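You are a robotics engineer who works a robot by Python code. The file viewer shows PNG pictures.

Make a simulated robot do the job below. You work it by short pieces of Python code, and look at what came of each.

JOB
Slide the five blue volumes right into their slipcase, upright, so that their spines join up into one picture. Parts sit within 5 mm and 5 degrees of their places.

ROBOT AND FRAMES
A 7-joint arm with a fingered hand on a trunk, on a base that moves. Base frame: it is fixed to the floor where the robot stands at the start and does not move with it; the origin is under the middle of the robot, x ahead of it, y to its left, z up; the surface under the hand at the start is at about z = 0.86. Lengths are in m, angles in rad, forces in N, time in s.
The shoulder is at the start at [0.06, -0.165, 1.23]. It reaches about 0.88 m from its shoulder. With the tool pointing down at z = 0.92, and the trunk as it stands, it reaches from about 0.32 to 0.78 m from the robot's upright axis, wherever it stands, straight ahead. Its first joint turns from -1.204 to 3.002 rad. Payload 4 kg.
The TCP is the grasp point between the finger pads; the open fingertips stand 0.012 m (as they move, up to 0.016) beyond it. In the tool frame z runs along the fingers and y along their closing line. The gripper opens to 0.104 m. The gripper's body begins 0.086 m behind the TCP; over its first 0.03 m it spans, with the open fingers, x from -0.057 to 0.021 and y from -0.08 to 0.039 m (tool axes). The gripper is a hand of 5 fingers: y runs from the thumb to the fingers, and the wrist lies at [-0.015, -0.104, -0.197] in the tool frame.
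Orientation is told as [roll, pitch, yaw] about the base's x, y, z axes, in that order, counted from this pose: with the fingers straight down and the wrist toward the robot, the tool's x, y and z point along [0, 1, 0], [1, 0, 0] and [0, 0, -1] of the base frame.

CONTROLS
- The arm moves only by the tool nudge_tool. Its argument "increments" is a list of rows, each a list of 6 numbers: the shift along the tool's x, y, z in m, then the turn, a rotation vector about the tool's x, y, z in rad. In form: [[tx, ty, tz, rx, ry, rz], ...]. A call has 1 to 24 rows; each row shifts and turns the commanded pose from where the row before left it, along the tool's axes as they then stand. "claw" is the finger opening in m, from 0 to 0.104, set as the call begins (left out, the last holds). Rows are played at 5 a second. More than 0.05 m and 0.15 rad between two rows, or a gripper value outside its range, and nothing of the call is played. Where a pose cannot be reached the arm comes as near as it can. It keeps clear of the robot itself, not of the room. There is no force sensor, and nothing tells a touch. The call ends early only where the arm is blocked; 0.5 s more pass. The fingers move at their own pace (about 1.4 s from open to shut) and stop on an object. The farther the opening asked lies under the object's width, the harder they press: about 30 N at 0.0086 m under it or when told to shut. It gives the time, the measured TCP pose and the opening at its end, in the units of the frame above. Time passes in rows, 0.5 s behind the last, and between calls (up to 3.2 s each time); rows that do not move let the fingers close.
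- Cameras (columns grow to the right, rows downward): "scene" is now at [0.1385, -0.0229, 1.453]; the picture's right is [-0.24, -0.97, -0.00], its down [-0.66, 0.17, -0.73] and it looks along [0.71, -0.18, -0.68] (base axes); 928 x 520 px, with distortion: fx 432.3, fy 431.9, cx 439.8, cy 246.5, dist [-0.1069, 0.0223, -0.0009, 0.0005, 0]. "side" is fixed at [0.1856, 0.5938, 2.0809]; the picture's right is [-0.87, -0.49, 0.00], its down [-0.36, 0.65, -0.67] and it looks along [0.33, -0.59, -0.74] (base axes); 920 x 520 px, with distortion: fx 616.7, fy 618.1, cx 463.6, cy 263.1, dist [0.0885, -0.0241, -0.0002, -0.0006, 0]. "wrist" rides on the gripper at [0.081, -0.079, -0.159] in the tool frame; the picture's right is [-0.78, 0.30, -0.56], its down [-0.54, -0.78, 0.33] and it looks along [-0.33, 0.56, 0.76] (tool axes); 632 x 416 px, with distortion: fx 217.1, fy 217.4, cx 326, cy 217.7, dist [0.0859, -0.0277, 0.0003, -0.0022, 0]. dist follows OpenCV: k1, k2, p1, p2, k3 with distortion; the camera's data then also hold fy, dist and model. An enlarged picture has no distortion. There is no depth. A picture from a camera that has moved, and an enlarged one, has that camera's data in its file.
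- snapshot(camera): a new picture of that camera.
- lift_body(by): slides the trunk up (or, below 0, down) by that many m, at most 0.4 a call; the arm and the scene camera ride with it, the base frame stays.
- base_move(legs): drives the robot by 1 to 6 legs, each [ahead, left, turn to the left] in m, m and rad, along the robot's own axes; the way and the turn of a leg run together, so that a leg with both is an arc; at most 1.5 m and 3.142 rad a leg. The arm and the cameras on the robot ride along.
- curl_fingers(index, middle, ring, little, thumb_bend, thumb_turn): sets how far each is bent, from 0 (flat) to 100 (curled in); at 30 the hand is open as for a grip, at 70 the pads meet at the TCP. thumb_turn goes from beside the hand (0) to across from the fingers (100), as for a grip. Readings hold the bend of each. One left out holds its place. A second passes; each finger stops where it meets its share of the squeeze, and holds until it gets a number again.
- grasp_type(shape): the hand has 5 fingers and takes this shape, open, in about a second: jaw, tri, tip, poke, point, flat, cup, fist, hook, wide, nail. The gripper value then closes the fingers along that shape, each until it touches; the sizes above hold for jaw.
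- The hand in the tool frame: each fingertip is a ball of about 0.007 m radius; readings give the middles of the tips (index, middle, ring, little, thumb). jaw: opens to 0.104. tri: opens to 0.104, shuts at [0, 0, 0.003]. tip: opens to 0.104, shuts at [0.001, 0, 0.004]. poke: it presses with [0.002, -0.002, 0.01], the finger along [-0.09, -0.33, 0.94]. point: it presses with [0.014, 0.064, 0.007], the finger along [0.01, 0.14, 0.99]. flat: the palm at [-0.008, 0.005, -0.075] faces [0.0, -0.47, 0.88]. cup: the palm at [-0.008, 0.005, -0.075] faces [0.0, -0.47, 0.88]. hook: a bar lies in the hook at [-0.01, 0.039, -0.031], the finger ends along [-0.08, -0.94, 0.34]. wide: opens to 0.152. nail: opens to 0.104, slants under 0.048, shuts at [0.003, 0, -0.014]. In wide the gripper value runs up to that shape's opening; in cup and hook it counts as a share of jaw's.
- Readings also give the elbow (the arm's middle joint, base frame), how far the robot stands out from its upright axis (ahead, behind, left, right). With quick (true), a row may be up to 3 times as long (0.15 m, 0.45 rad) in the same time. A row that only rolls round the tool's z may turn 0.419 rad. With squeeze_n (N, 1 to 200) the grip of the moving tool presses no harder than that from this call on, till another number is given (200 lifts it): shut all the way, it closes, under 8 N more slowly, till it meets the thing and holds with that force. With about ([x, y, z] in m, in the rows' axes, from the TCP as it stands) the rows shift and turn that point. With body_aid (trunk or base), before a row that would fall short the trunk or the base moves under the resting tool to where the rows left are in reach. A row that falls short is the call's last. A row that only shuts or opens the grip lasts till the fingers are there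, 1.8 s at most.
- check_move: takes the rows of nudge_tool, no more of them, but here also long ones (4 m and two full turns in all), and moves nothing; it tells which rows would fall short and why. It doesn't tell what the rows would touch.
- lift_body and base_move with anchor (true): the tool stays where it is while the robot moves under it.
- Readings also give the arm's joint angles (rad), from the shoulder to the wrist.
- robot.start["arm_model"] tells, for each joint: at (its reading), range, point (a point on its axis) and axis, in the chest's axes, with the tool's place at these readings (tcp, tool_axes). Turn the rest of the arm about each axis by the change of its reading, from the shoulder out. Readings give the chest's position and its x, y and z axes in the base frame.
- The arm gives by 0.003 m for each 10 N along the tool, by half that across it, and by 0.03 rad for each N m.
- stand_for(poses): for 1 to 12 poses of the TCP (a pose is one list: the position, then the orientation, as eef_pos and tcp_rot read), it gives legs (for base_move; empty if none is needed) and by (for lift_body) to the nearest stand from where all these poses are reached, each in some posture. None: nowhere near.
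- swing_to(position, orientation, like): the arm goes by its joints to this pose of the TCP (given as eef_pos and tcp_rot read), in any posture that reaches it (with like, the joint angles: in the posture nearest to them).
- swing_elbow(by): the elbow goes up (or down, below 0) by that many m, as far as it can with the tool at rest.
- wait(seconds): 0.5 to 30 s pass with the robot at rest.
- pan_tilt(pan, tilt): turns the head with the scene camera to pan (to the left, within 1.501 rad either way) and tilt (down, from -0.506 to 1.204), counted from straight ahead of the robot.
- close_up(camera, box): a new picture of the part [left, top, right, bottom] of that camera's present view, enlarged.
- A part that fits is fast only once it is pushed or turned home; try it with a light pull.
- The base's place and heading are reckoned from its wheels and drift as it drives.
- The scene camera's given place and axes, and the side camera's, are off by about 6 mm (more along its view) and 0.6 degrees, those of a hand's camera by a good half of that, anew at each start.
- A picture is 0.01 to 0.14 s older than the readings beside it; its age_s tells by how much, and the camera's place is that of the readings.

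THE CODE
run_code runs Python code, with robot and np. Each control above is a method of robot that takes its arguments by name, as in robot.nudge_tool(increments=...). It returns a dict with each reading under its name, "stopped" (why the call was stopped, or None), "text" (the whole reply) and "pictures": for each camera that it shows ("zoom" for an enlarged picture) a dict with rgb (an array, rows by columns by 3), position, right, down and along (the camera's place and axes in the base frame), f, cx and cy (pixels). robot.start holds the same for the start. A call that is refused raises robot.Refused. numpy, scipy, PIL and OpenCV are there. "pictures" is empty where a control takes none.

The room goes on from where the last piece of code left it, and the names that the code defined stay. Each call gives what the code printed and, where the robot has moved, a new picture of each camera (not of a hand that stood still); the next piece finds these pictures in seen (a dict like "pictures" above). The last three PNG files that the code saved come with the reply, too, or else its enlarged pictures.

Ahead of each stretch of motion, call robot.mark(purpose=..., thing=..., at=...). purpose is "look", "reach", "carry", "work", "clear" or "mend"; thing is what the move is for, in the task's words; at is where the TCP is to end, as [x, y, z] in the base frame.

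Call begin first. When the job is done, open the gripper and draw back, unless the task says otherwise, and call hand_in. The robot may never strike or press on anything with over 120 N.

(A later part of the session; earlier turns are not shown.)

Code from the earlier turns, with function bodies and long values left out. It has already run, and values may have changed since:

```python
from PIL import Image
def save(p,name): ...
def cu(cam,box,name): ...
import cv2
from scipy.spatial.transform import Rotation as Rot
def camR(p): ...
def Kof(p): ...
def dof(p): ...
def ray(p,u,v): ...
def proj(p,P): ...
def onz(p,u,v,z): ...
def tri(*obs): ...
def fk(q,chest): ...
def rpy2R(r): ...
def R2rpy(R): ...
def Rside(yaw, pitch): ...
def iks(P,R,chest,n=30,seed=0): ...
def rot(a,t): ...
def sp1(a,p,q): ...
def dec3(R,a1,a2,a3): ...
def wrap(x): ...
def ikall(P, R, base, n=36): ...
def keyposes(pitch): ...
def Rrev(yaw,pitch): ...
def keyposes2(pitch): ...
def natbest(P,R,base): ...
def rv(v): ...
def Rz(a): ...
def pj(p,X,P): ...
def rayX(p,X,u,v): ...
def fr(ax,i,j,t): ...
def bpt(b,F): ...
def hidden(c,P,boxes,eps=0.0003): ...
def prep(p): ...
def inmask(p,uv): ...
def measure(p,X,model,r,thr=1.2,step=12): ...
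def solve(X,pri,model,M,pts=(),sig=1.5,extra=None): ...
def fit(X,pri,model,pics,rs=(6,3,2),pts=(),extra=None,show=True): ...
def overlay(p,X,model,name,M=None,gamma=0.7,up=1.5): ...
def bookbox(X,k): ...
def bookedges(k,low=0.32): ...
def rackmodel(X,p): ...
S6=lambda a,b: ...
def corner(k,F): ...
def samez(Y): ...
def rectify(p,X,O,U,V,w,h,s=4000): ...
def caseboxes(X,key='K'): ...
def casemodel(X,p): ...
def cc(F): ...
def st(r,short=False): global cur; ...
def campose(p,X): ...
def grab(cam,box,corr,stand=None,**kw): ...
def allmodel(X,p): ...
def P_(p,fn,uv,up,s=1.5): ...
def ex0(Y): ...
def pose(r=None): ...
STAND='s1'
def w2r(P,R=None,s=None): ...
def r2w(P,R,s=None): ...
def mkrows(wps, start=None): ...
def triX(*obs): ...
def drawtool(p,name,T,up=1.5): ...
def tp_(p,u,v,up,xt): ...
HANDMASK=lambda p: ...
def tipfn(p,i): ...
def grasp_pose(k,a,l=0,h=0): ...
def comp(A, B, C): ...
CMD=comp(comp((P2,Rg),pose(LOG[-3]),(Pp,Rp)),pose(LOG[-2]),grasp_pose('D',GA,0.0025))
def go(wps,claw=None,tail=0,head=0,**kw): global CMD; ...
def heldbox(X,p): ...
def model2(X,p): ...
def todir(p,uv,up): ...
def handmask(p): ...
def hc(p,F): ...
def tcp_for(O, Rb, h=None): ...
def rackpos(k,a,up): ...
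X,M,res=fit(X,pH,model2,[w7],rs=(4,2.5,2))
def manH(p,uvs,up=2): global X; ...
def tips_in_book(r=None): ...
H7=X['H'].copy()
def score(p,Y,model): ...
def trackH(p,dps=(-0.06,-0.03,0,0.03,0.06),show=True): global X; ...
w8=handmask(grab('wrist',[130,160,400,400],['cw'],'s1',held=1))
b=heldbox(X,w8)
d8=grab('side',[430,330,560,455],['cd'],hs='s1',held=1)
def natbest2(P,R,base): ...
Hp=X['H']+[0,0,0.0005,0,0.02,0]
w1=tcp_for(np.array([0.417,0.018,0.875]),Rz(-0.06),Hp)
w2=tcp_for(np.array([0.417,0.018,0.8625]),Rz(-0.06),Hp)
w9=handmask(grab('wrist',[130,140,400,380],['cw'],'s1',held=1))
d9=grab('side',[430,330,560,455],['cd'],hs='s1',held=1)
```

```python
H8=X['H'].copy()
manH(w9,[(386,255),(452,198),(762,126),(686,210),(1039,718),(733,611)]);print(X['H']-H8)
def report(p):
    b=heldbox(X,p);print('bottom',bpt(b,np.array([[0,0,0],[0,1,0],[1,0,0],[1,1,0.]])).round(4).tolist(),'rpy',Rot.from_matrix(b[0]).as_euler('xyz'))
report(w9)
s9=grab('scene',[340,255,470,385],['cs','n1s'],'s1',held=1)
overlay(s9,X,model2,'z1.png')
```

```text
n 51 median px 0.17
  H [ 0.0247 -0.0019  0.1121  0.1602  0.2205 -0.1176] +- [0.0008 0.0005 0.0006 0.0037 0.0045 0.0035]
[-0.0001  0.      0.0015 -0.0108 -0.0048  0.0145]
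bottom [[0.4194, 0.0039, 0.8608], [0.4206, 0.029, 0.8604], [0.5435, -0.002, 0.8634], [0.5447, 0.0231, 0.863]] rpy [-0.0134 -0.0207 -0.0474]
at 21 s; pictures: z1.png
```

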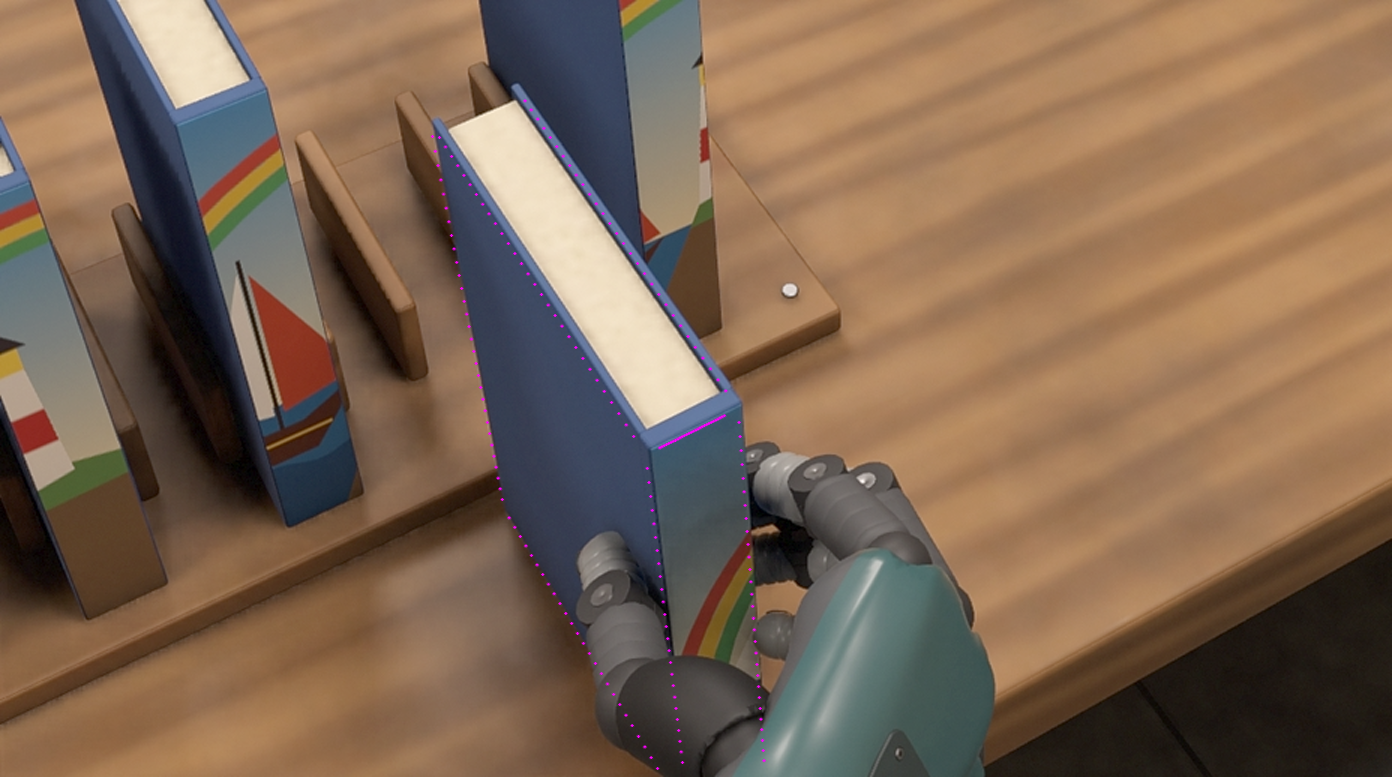

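```python
X['D0']=X['D'].copy()
X['D']=np.array([0.420,0.0165,0.8605,-0.05,0,0])
def gp(k,a,l,h,pitch):
    b=X[k];return w2r(b[:3]+Rz(b[3])@[a,l,h],Rside(b[3],pitch))
wps=[(*gp('D',0.014,0,0.14,0.7),0.012),(*gp('D',0.018,0,0.174,1.0),0.012),(*gp('D',0.04,0,0.172,1.1),0.012)]
robot.mark(purpose='mend',thing='first blue volume',at=list(gp('D',0.058,0,0.166,1.1)[0]))
go(wps,claw=0.05,head=2)
print(cur['fingertips'],cur['bend'])
w10=handmask(grab('wrist',[170,130,440,400],['cw'],'s1',books='CDE'))
s10=grab('scene',[340,255,470,385],['cs','n1s'],'s1',books='CDE')
overlay(w10,X,model2,'z1.png',up=2);overlay(s10,X,model2,'z2.png')
```

```text
t 24.8 stopped None pos [0.4613, 0.0116, 1.0328] rot [0.471, 0.002, -1.621] gap 0.0498
   q [0.271, 0.119, -0.258, 2.1, -0.637, -2.016, 1.644] elbow [0.1284, 0.0328, 0.9981] base [-0.0388, 0.2357, -0.004] chest z 1.319
   err mm [1.3 1.4 0.3] rad [ 0.002  -0.0003 -0.0001] rows 12
[[0.0059, 0.032, 0.0047], [-0.0112, 0.0323, 0.0038], [-0.0266, 0.032, 0.0], [-0.0427, 0.0336, -0.013], [0.0, -0.0327, 0.0035]] [50.0, 51.0, 51.0, 51.0, 51.0, 100.0]
at 25 s; pictures: scene, wrist, side, z1.png, z2.png
```

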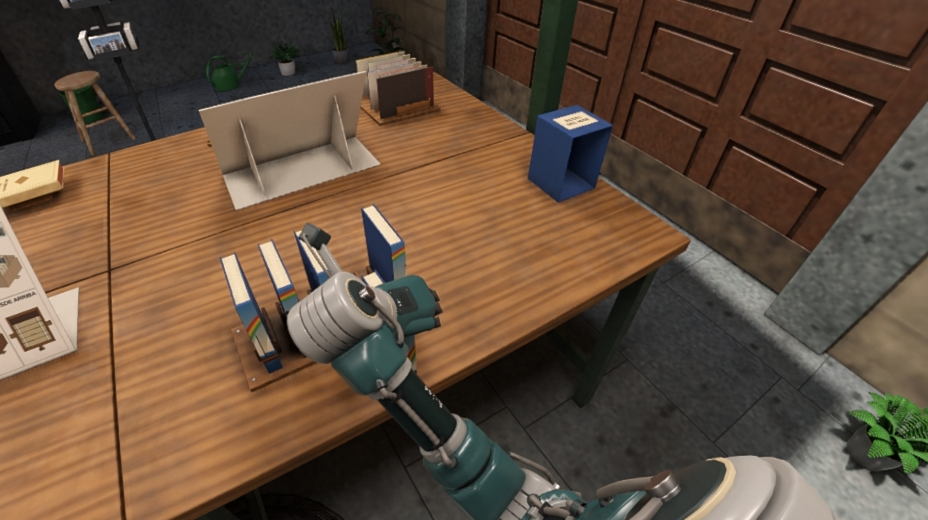

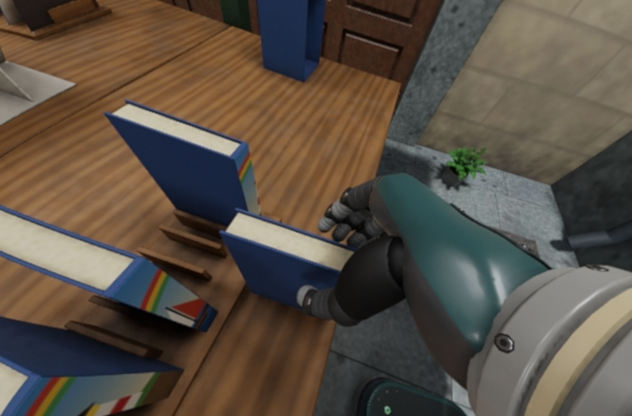

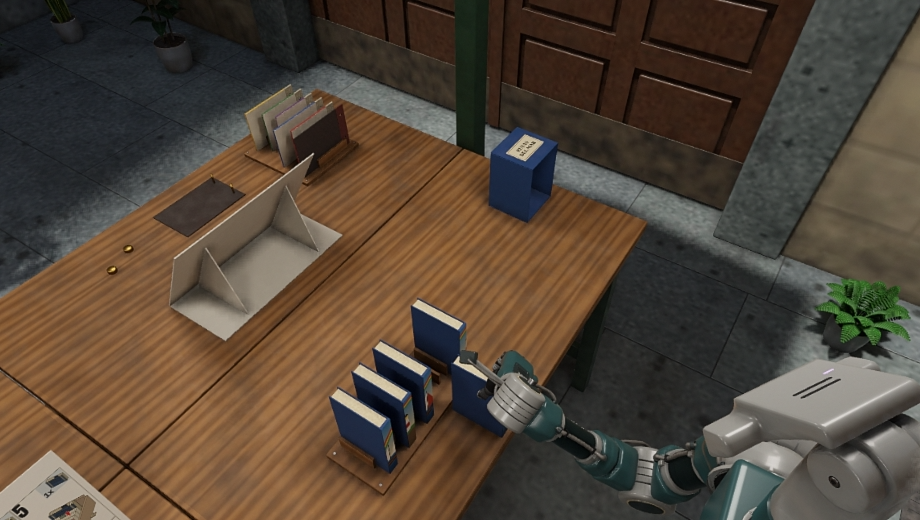

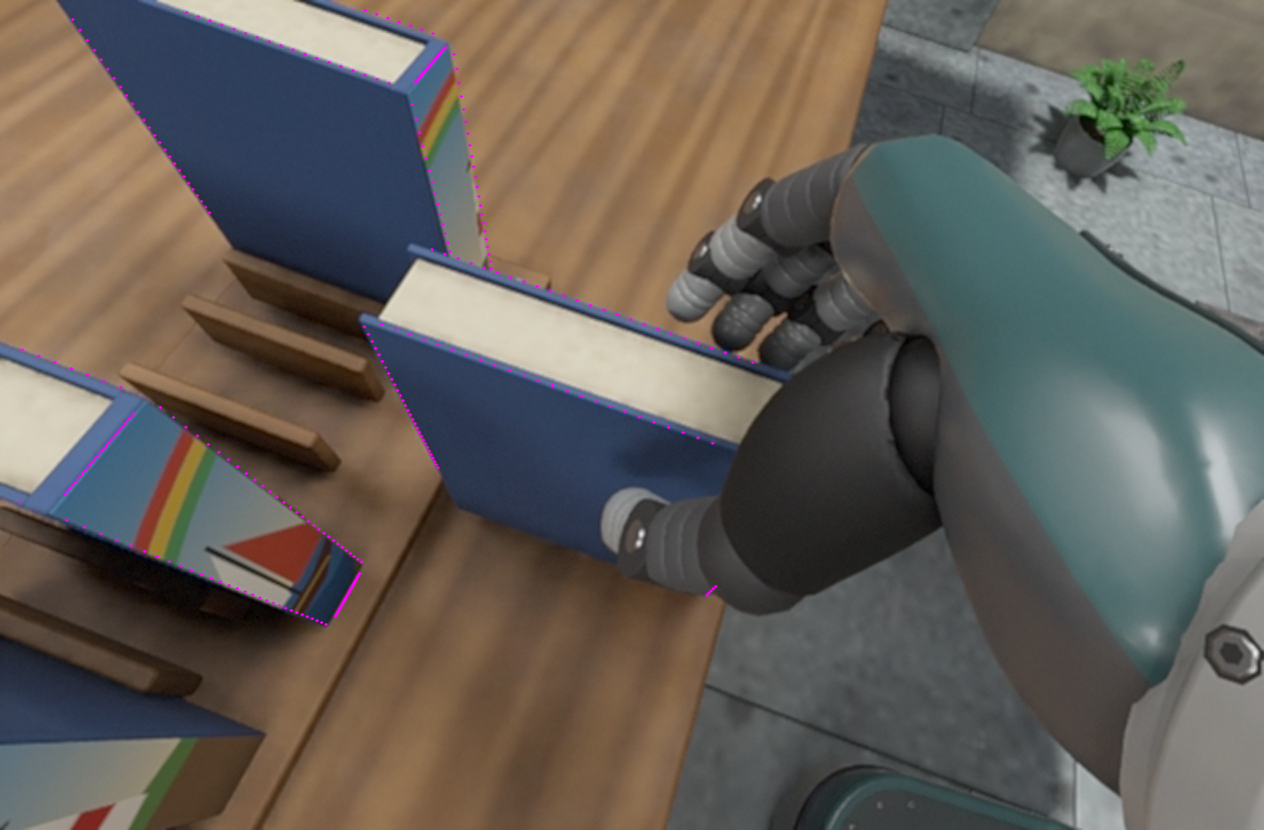

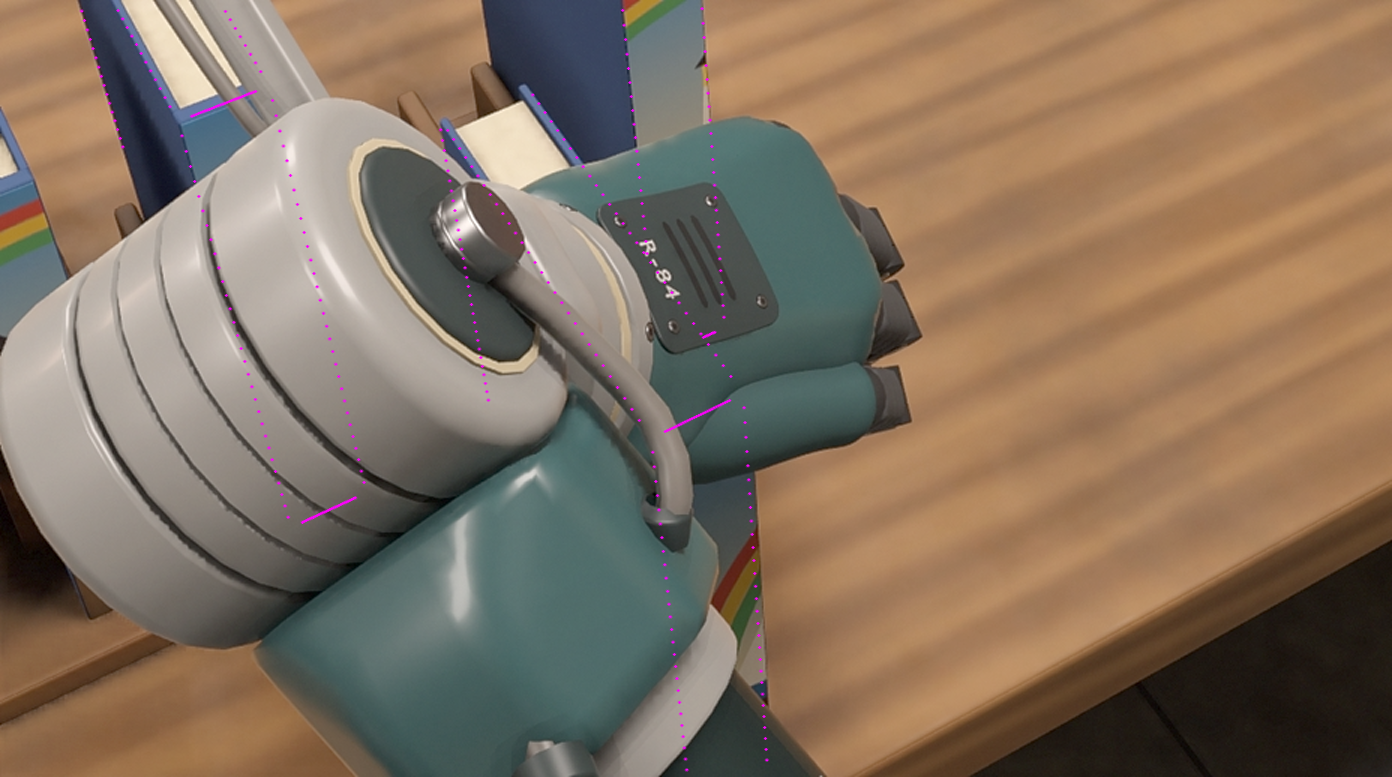

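```python
PITCH=1.1;GA=0.057;GH=0.166
go([(*gp('D',GA,0,GH,PITCH),0.007)])
go([(*gp('D',GA,0,GH,PITCH),0.007)],claw=0.0,tail=3)
print(cur['fingertips'],cur['bend'])
X['H']=np.array([GA,0,GH,0,0,0]);pH={'H':(X['H'].copy(),S6(.01,.2))}
WB=[190,170,400,345]
w11=handmask(grab('wrist',WB,['cw'],'s1',held=1))
trackH(w11,dps=(0,));H11=X['H'].copy()
robot.mark(purpose='carry',thing='first blue volume',at=[0.62,-0.60,1.03])
go([(*gp('D',GA-0.004,0,GH+0.03,PITCH),0.01)])
print(cur['fingertips'],cur['bend'])
w12=handmask(grab('wrist',WB,['cw'],'s1',held=1))
trackH(w12,dps=(0,0.02));print(X['H']-H11);report(w12)
overlay(w12,X,model2,'z1.png',up=2)
```

```text
t 25.8 stopped None pos [0.4786, 0.0103, 1.0272] rot [0.474, 0.005, -1.621] gap 0.0498
   q [0.295, 0.11, -0.248, 2.033, -0.627, -1.972, 1.66] elbow [0.1369, 0.0354, 1.0053] base [-0.0388, 0.2357, -0.004] chest z 1.319
   err mm [1.6 0.9 0.7] rad [ 0.0048 -0.0035 -0.0002] rows 3
t 27.9 stopped None pos [0.4783, 0.0106, 1.0269] rot [0.473, -0.001, -1.619] gap 0.0143
   q [0.293, 0.112, -0.251, 2.033, -0.628, -1.97, 1.662] elbow [0.1369, 0.0354, 1.0053] base [-0.0388, 0.2357, -0.004] chest z 1.319
   err mm [1.3 1.2 0.4] rad [-0.0011 -0.0022  0.0019] rows 4
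[[0.0038, 0.0145, 0.0044], [-0.0108, 0.0142, 0.0037], [-0.0271, 0.0135, -0.0005], [-0.0427, 0.0117, -0.0115], [0.0007, -0.0202, 0.0028]] [63.0, 65.0, 66.0, 68.0, 60.0, 100.0]
n 25 median px 0.32
  H [ 0.0592 -0.0006  0.1654  0.0149  0.0058 -0.0306] +- [0.0011 0.0007 0.0018 0.0061 0.0081 0.0079]
score 20.2 [20]
t 29.2 stopped None pos [0.4733, 0.0106, 1.0564] rot [0.469, 0.001, -1.62] gap 0.013
   q [0.332, 0.049, -0.206, 2.084, -0.703, -2.014, 1.532] elbow [0.1494, 0.0563, 1.0045] base [-0.0388, 0.2357, -0.004] chest z 1.3201
   err mm [ 0.3  1.  -0.1] rad [0.0011 0.0017 0.0009] rows 4
[[0.0062, 0.0153, 0.0059], [-0.0108, 0.0142, 0.0037], [-0.0278, 0.0132, 0.0002], [-0.0426, 0.0116, -0.0134], [0.0007, -0.0202, 0.0028]] [63.0, 65.0, 66.0, 69.0, 60.0, 100.0]
n 44 median px 0.29
  H [ 0.0592 -0.0015  0.1649  0.0308  0.0241 -0.0689] +- [0.0009 0.0005 0.0011 0.0027 0.0071 0.0056]
score 36.4 [36, 36]
[ 0.     -0.0009 -0.0005  0.0158  0.0184 -0.0383]
bottom [[0.4093, 0.0164, 0.8929], [0.4123, 0.0414, 0.8937], [0.5326, 0.0019, 0.8896], [0.5356, 0.0268, 0.8903]] rpy [ 0.0308  0.027  -0.1176]
at 29 s; pictures: scene, wrist, side, z1.png
```

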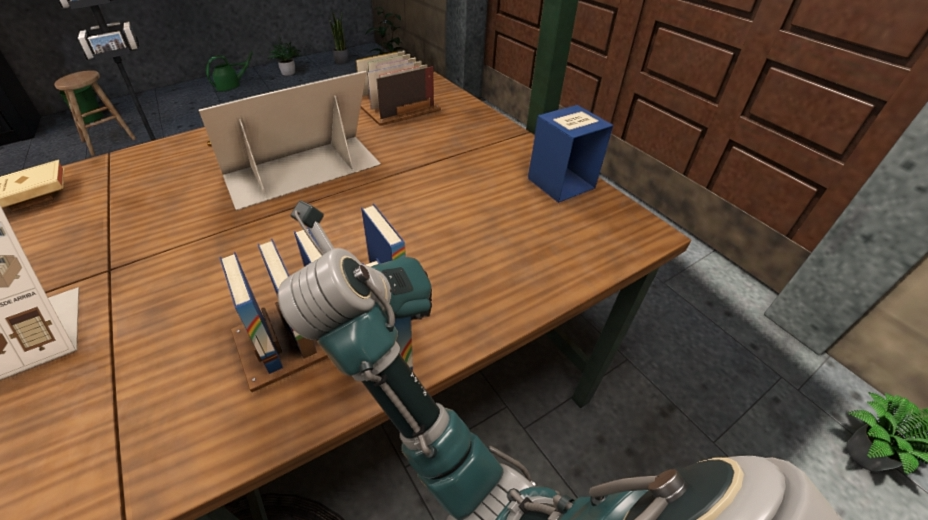

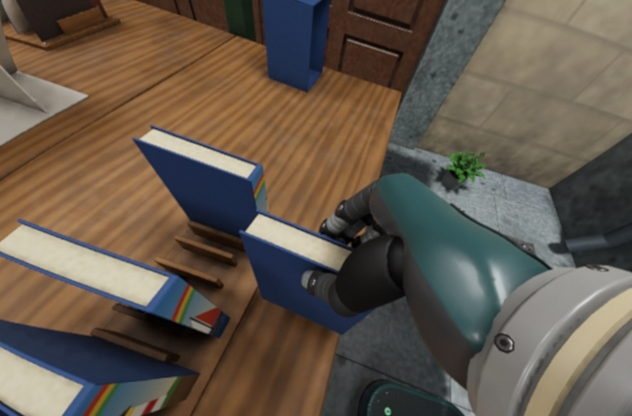

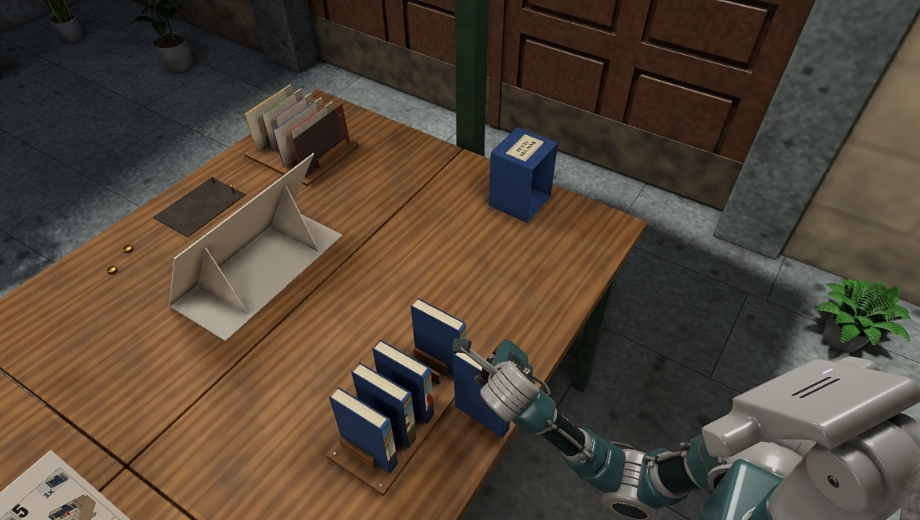

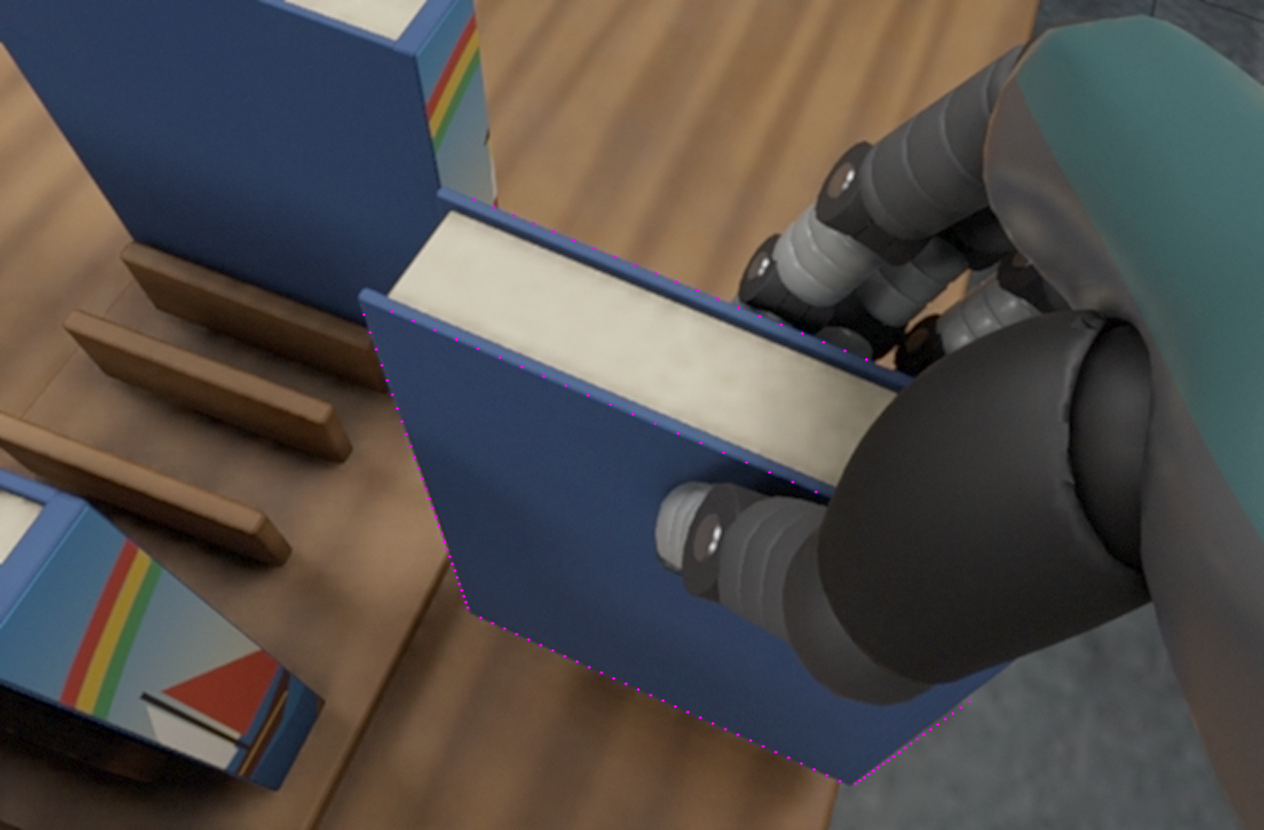

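```python
def step(dy,dx=0.0,newstand=None):
    global CMD,STAND
    b0=np.array(cur['robot x, y, heading'])
    st(robot.base_move(legs=[[float(dx),float(dy),0.0]]))
    b1=np.array(cur['robot x, y, heading']);Rr=Rz(b1[2]-b0[2])
    CMD=(Rr@(CMD[0]-[b0[0],b0[1],0])+[b1[0],b1[1],0],Rr@CMD[1])
    P,R=pose();print('   meas-cmd',((P-CMD[0])*1e3).round(1),Rot.from_matrix(R@CMD[1].T).as_rotvec().round(4))
    X[newstand]=X[STAND].copy();STAND=newstand
H12=X['H'].copy()
step(-0.385,newstand='s2')
print(cur['fingertips'],cur['bend'])
w13=handmask(grab('wrist',WB,['cw'],'s2',held=1))
trackH(w13,dps=(0,0.02));print(X['H']-H12);report(w13)
def boxaround(cam,P,m=8):
    p=robot.snapshot(camera=cam)['pictures'][cam];uv=proj(p,P);H,W=p['rgb'].shape[:2]
    return [max(0,uv[:,0].min()-m),max(0,uv[:,1].min()-m),min(W,uv[:,0].max()+m),min(H,uv[:,1].max()+m)]
C8=np.array([[i,j,k] for i in (0,1) for j in (0,1) for k in (0,1)],float)
def casecorners(): return np.array([w2r(P) for P in bpt(caseboxes(X)['_out'],C8)])
s13=grab('scene',boxaround('scene',casecorners()),['cs'],'s2',case=1)
w13c=handmask(grab('wrist',boxaround('wrist',casecorners()),['cw'],'s2',case=1,held=1))
overlay(w13,X,model2,'z1.png',up=2);overlay(s13,X,model2,'z2.png');overlay(w13c,X,model2,'z3.png',up=2)
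```

```text
t 31.8 stopped None pos [0.4756, -0.3572, 1.0559] rot [0.47, 0.002, -1.616] gap 0.0133
   q [0.333, 0.047, -0.213, 2.082, -0.709, -2.016, 1.536] elbow [0.151, -0.3092, 1.0049] base [-0.0413, -0.1338, 0.001] chest z 1.321
   meas-cmd [ 4.   0.2 -0.6] [ 0.002   0.0007 -0.0001]
[[0.0066, 0.0147, 0.0049], [-0.0108, 0.0142, 0.0037], [-0.0283, 0.0135, -0.0006], [-0.0433, 0.013, -0.0126], [-0.0007, -0.0198, 0.0023]] [64.0, 65.0, 65.0, 67.0, 60.0, 100.0]
n 37 median px 0.04
  H [ 0.0569 -0.0037  0.1636  0.0136  0.012  -0.0364] +- [0.01   0.0008 0.002  0.0032 0.038  0.013 ]
score 36.1 [36, 28]
[-0.0023 -0.0021 -0.0013 -0.0171 -0.0121  0.0325]
bottom [[0.4161, -0.3545, 0.893], [0.4182, -0.3294, 0.8933], [0.54, -0.3646, 0.8913], [0.542, -0.3395, 0.8917]] rpy [ 0.0154  0.0132 -0.0814]
at 32 s; pictures: scene, wrist, side, z1.png, z2.png, z3.png
```

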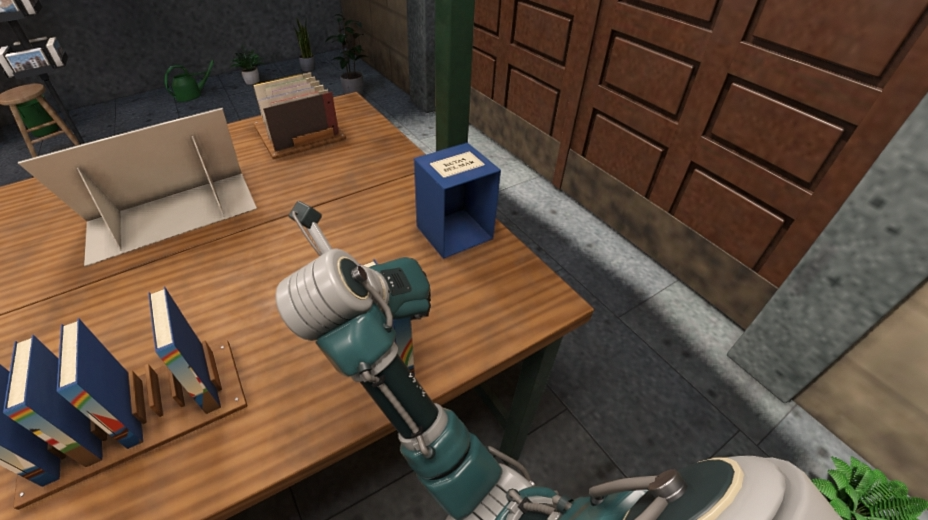

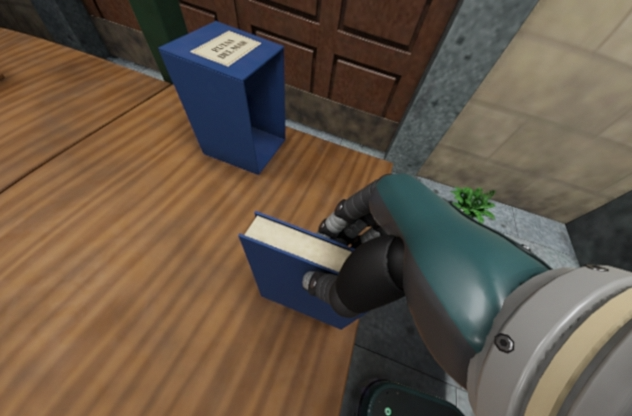

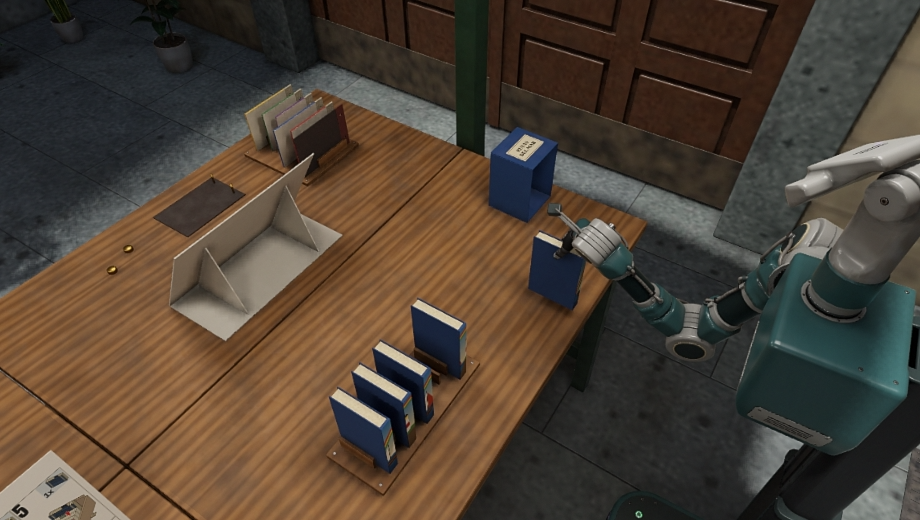

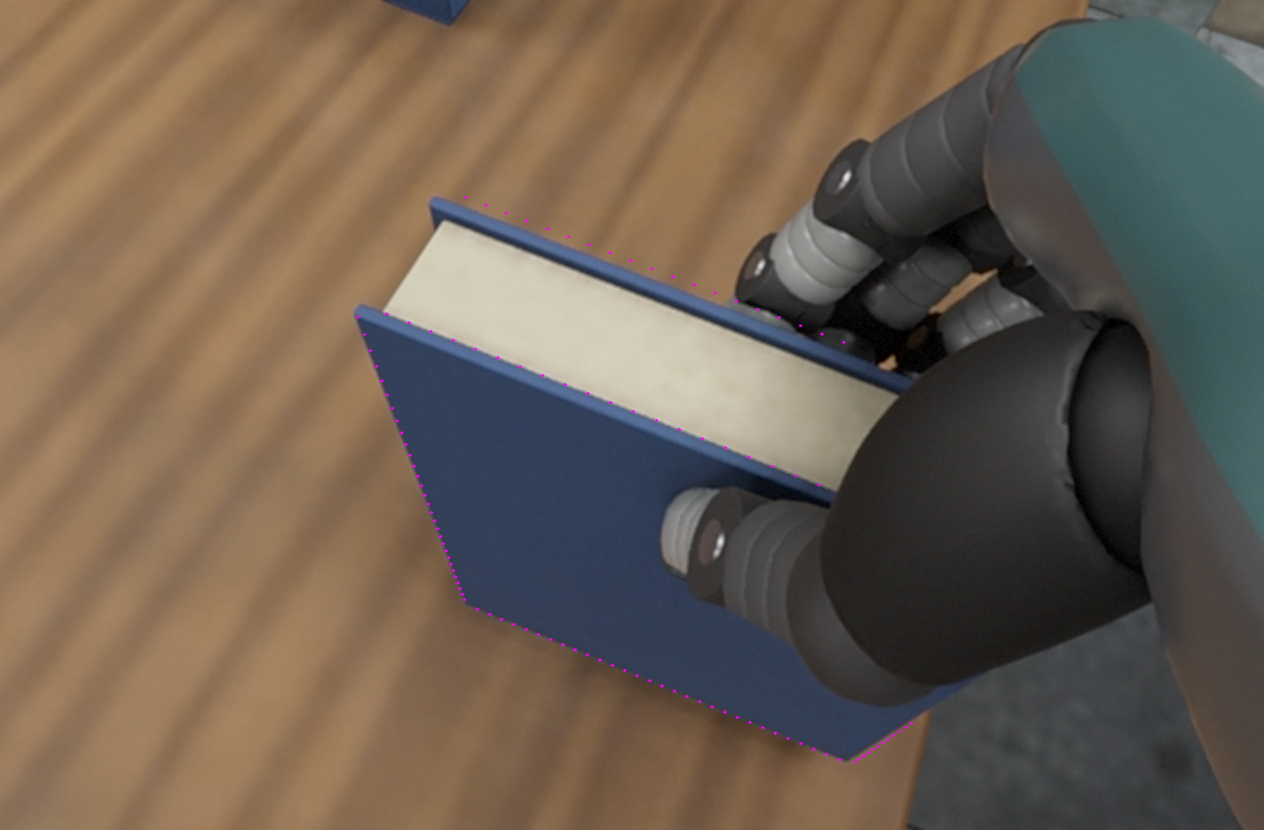

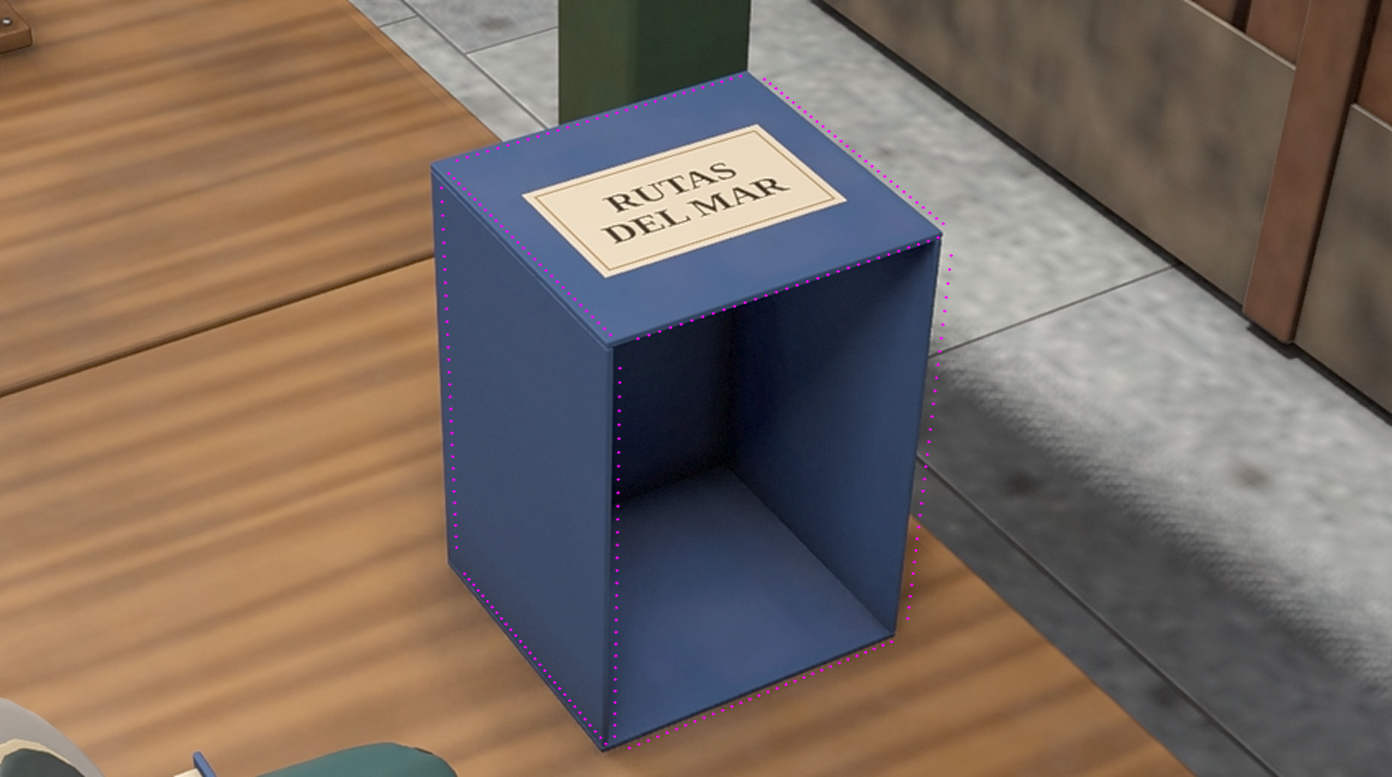

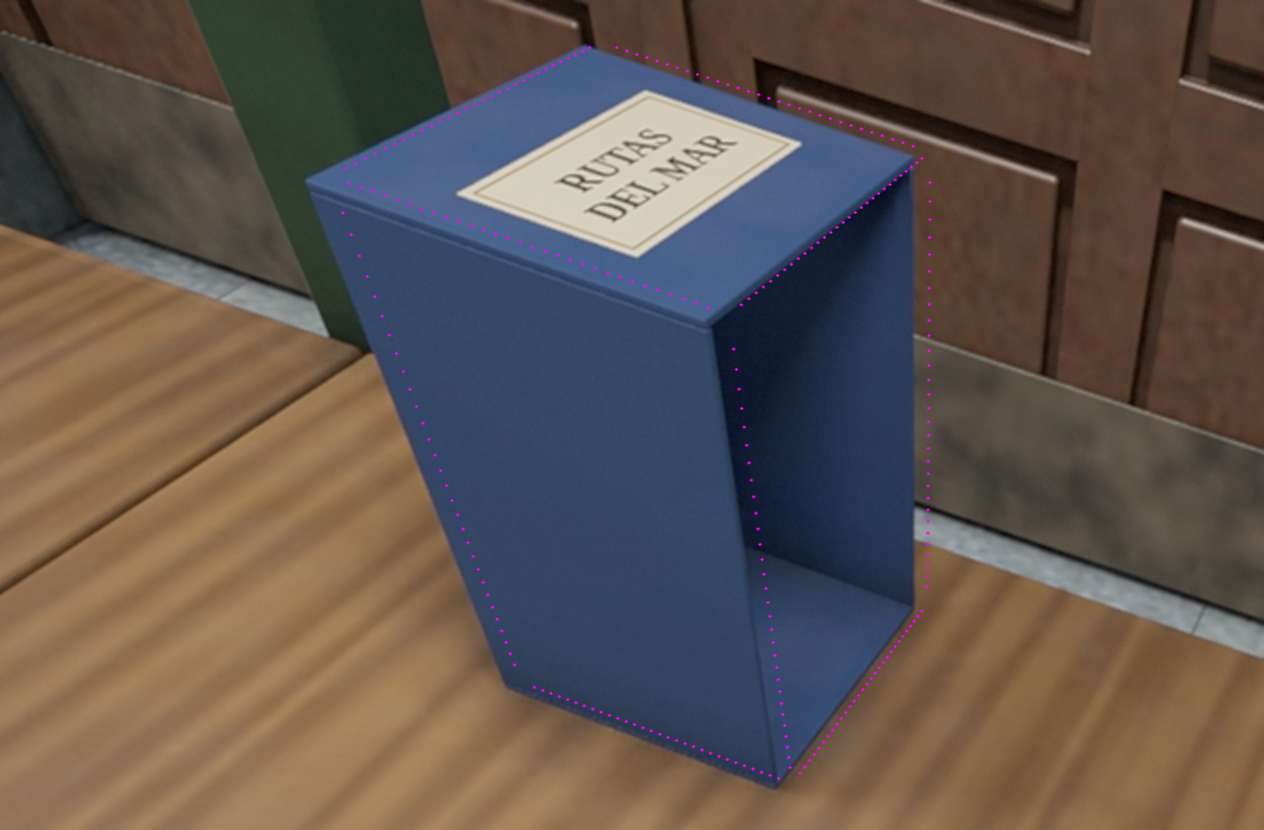

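```python
def enh(p,name,g=0.55,gain=1.3,up=2,crop=None):
    a=p['rgb'] if crop is None else p['rgb'][crop[1]:crop[3],crop[0]:crop[2]]
    im=np.clip((a/255.)**g*255*gain-30,0,255).astype(np.uint8)
    Image.fromarray(cv2.resize(im,None,fx=up,fy=up,interpolation=cv2.INTER_CUBIC)).save(name)
wa=grab('wrist',[232,40,296,90],['cw'],'s2',case=1);wb=grab('wrist',[238,125,296,180],['cw'],'s2',case=1)
sa=grab('scene',[435,222,500,260],['cs'],'s2',case=1);sb=grab('scene',[435,160,505,195],['cs'],'s2',case=1)
print(wa['f'],sa['f'],s13['f'],w13c['f'])
enh(wa,'z1.png');enh(sa,'z2.png',up=1.5);enh(sb,'z3.png',up=1.5)
```

```text
1911.1 5659.8 1680.5 562.2
at 32 s; pictures: z1.png, z2.png, z3.png
```

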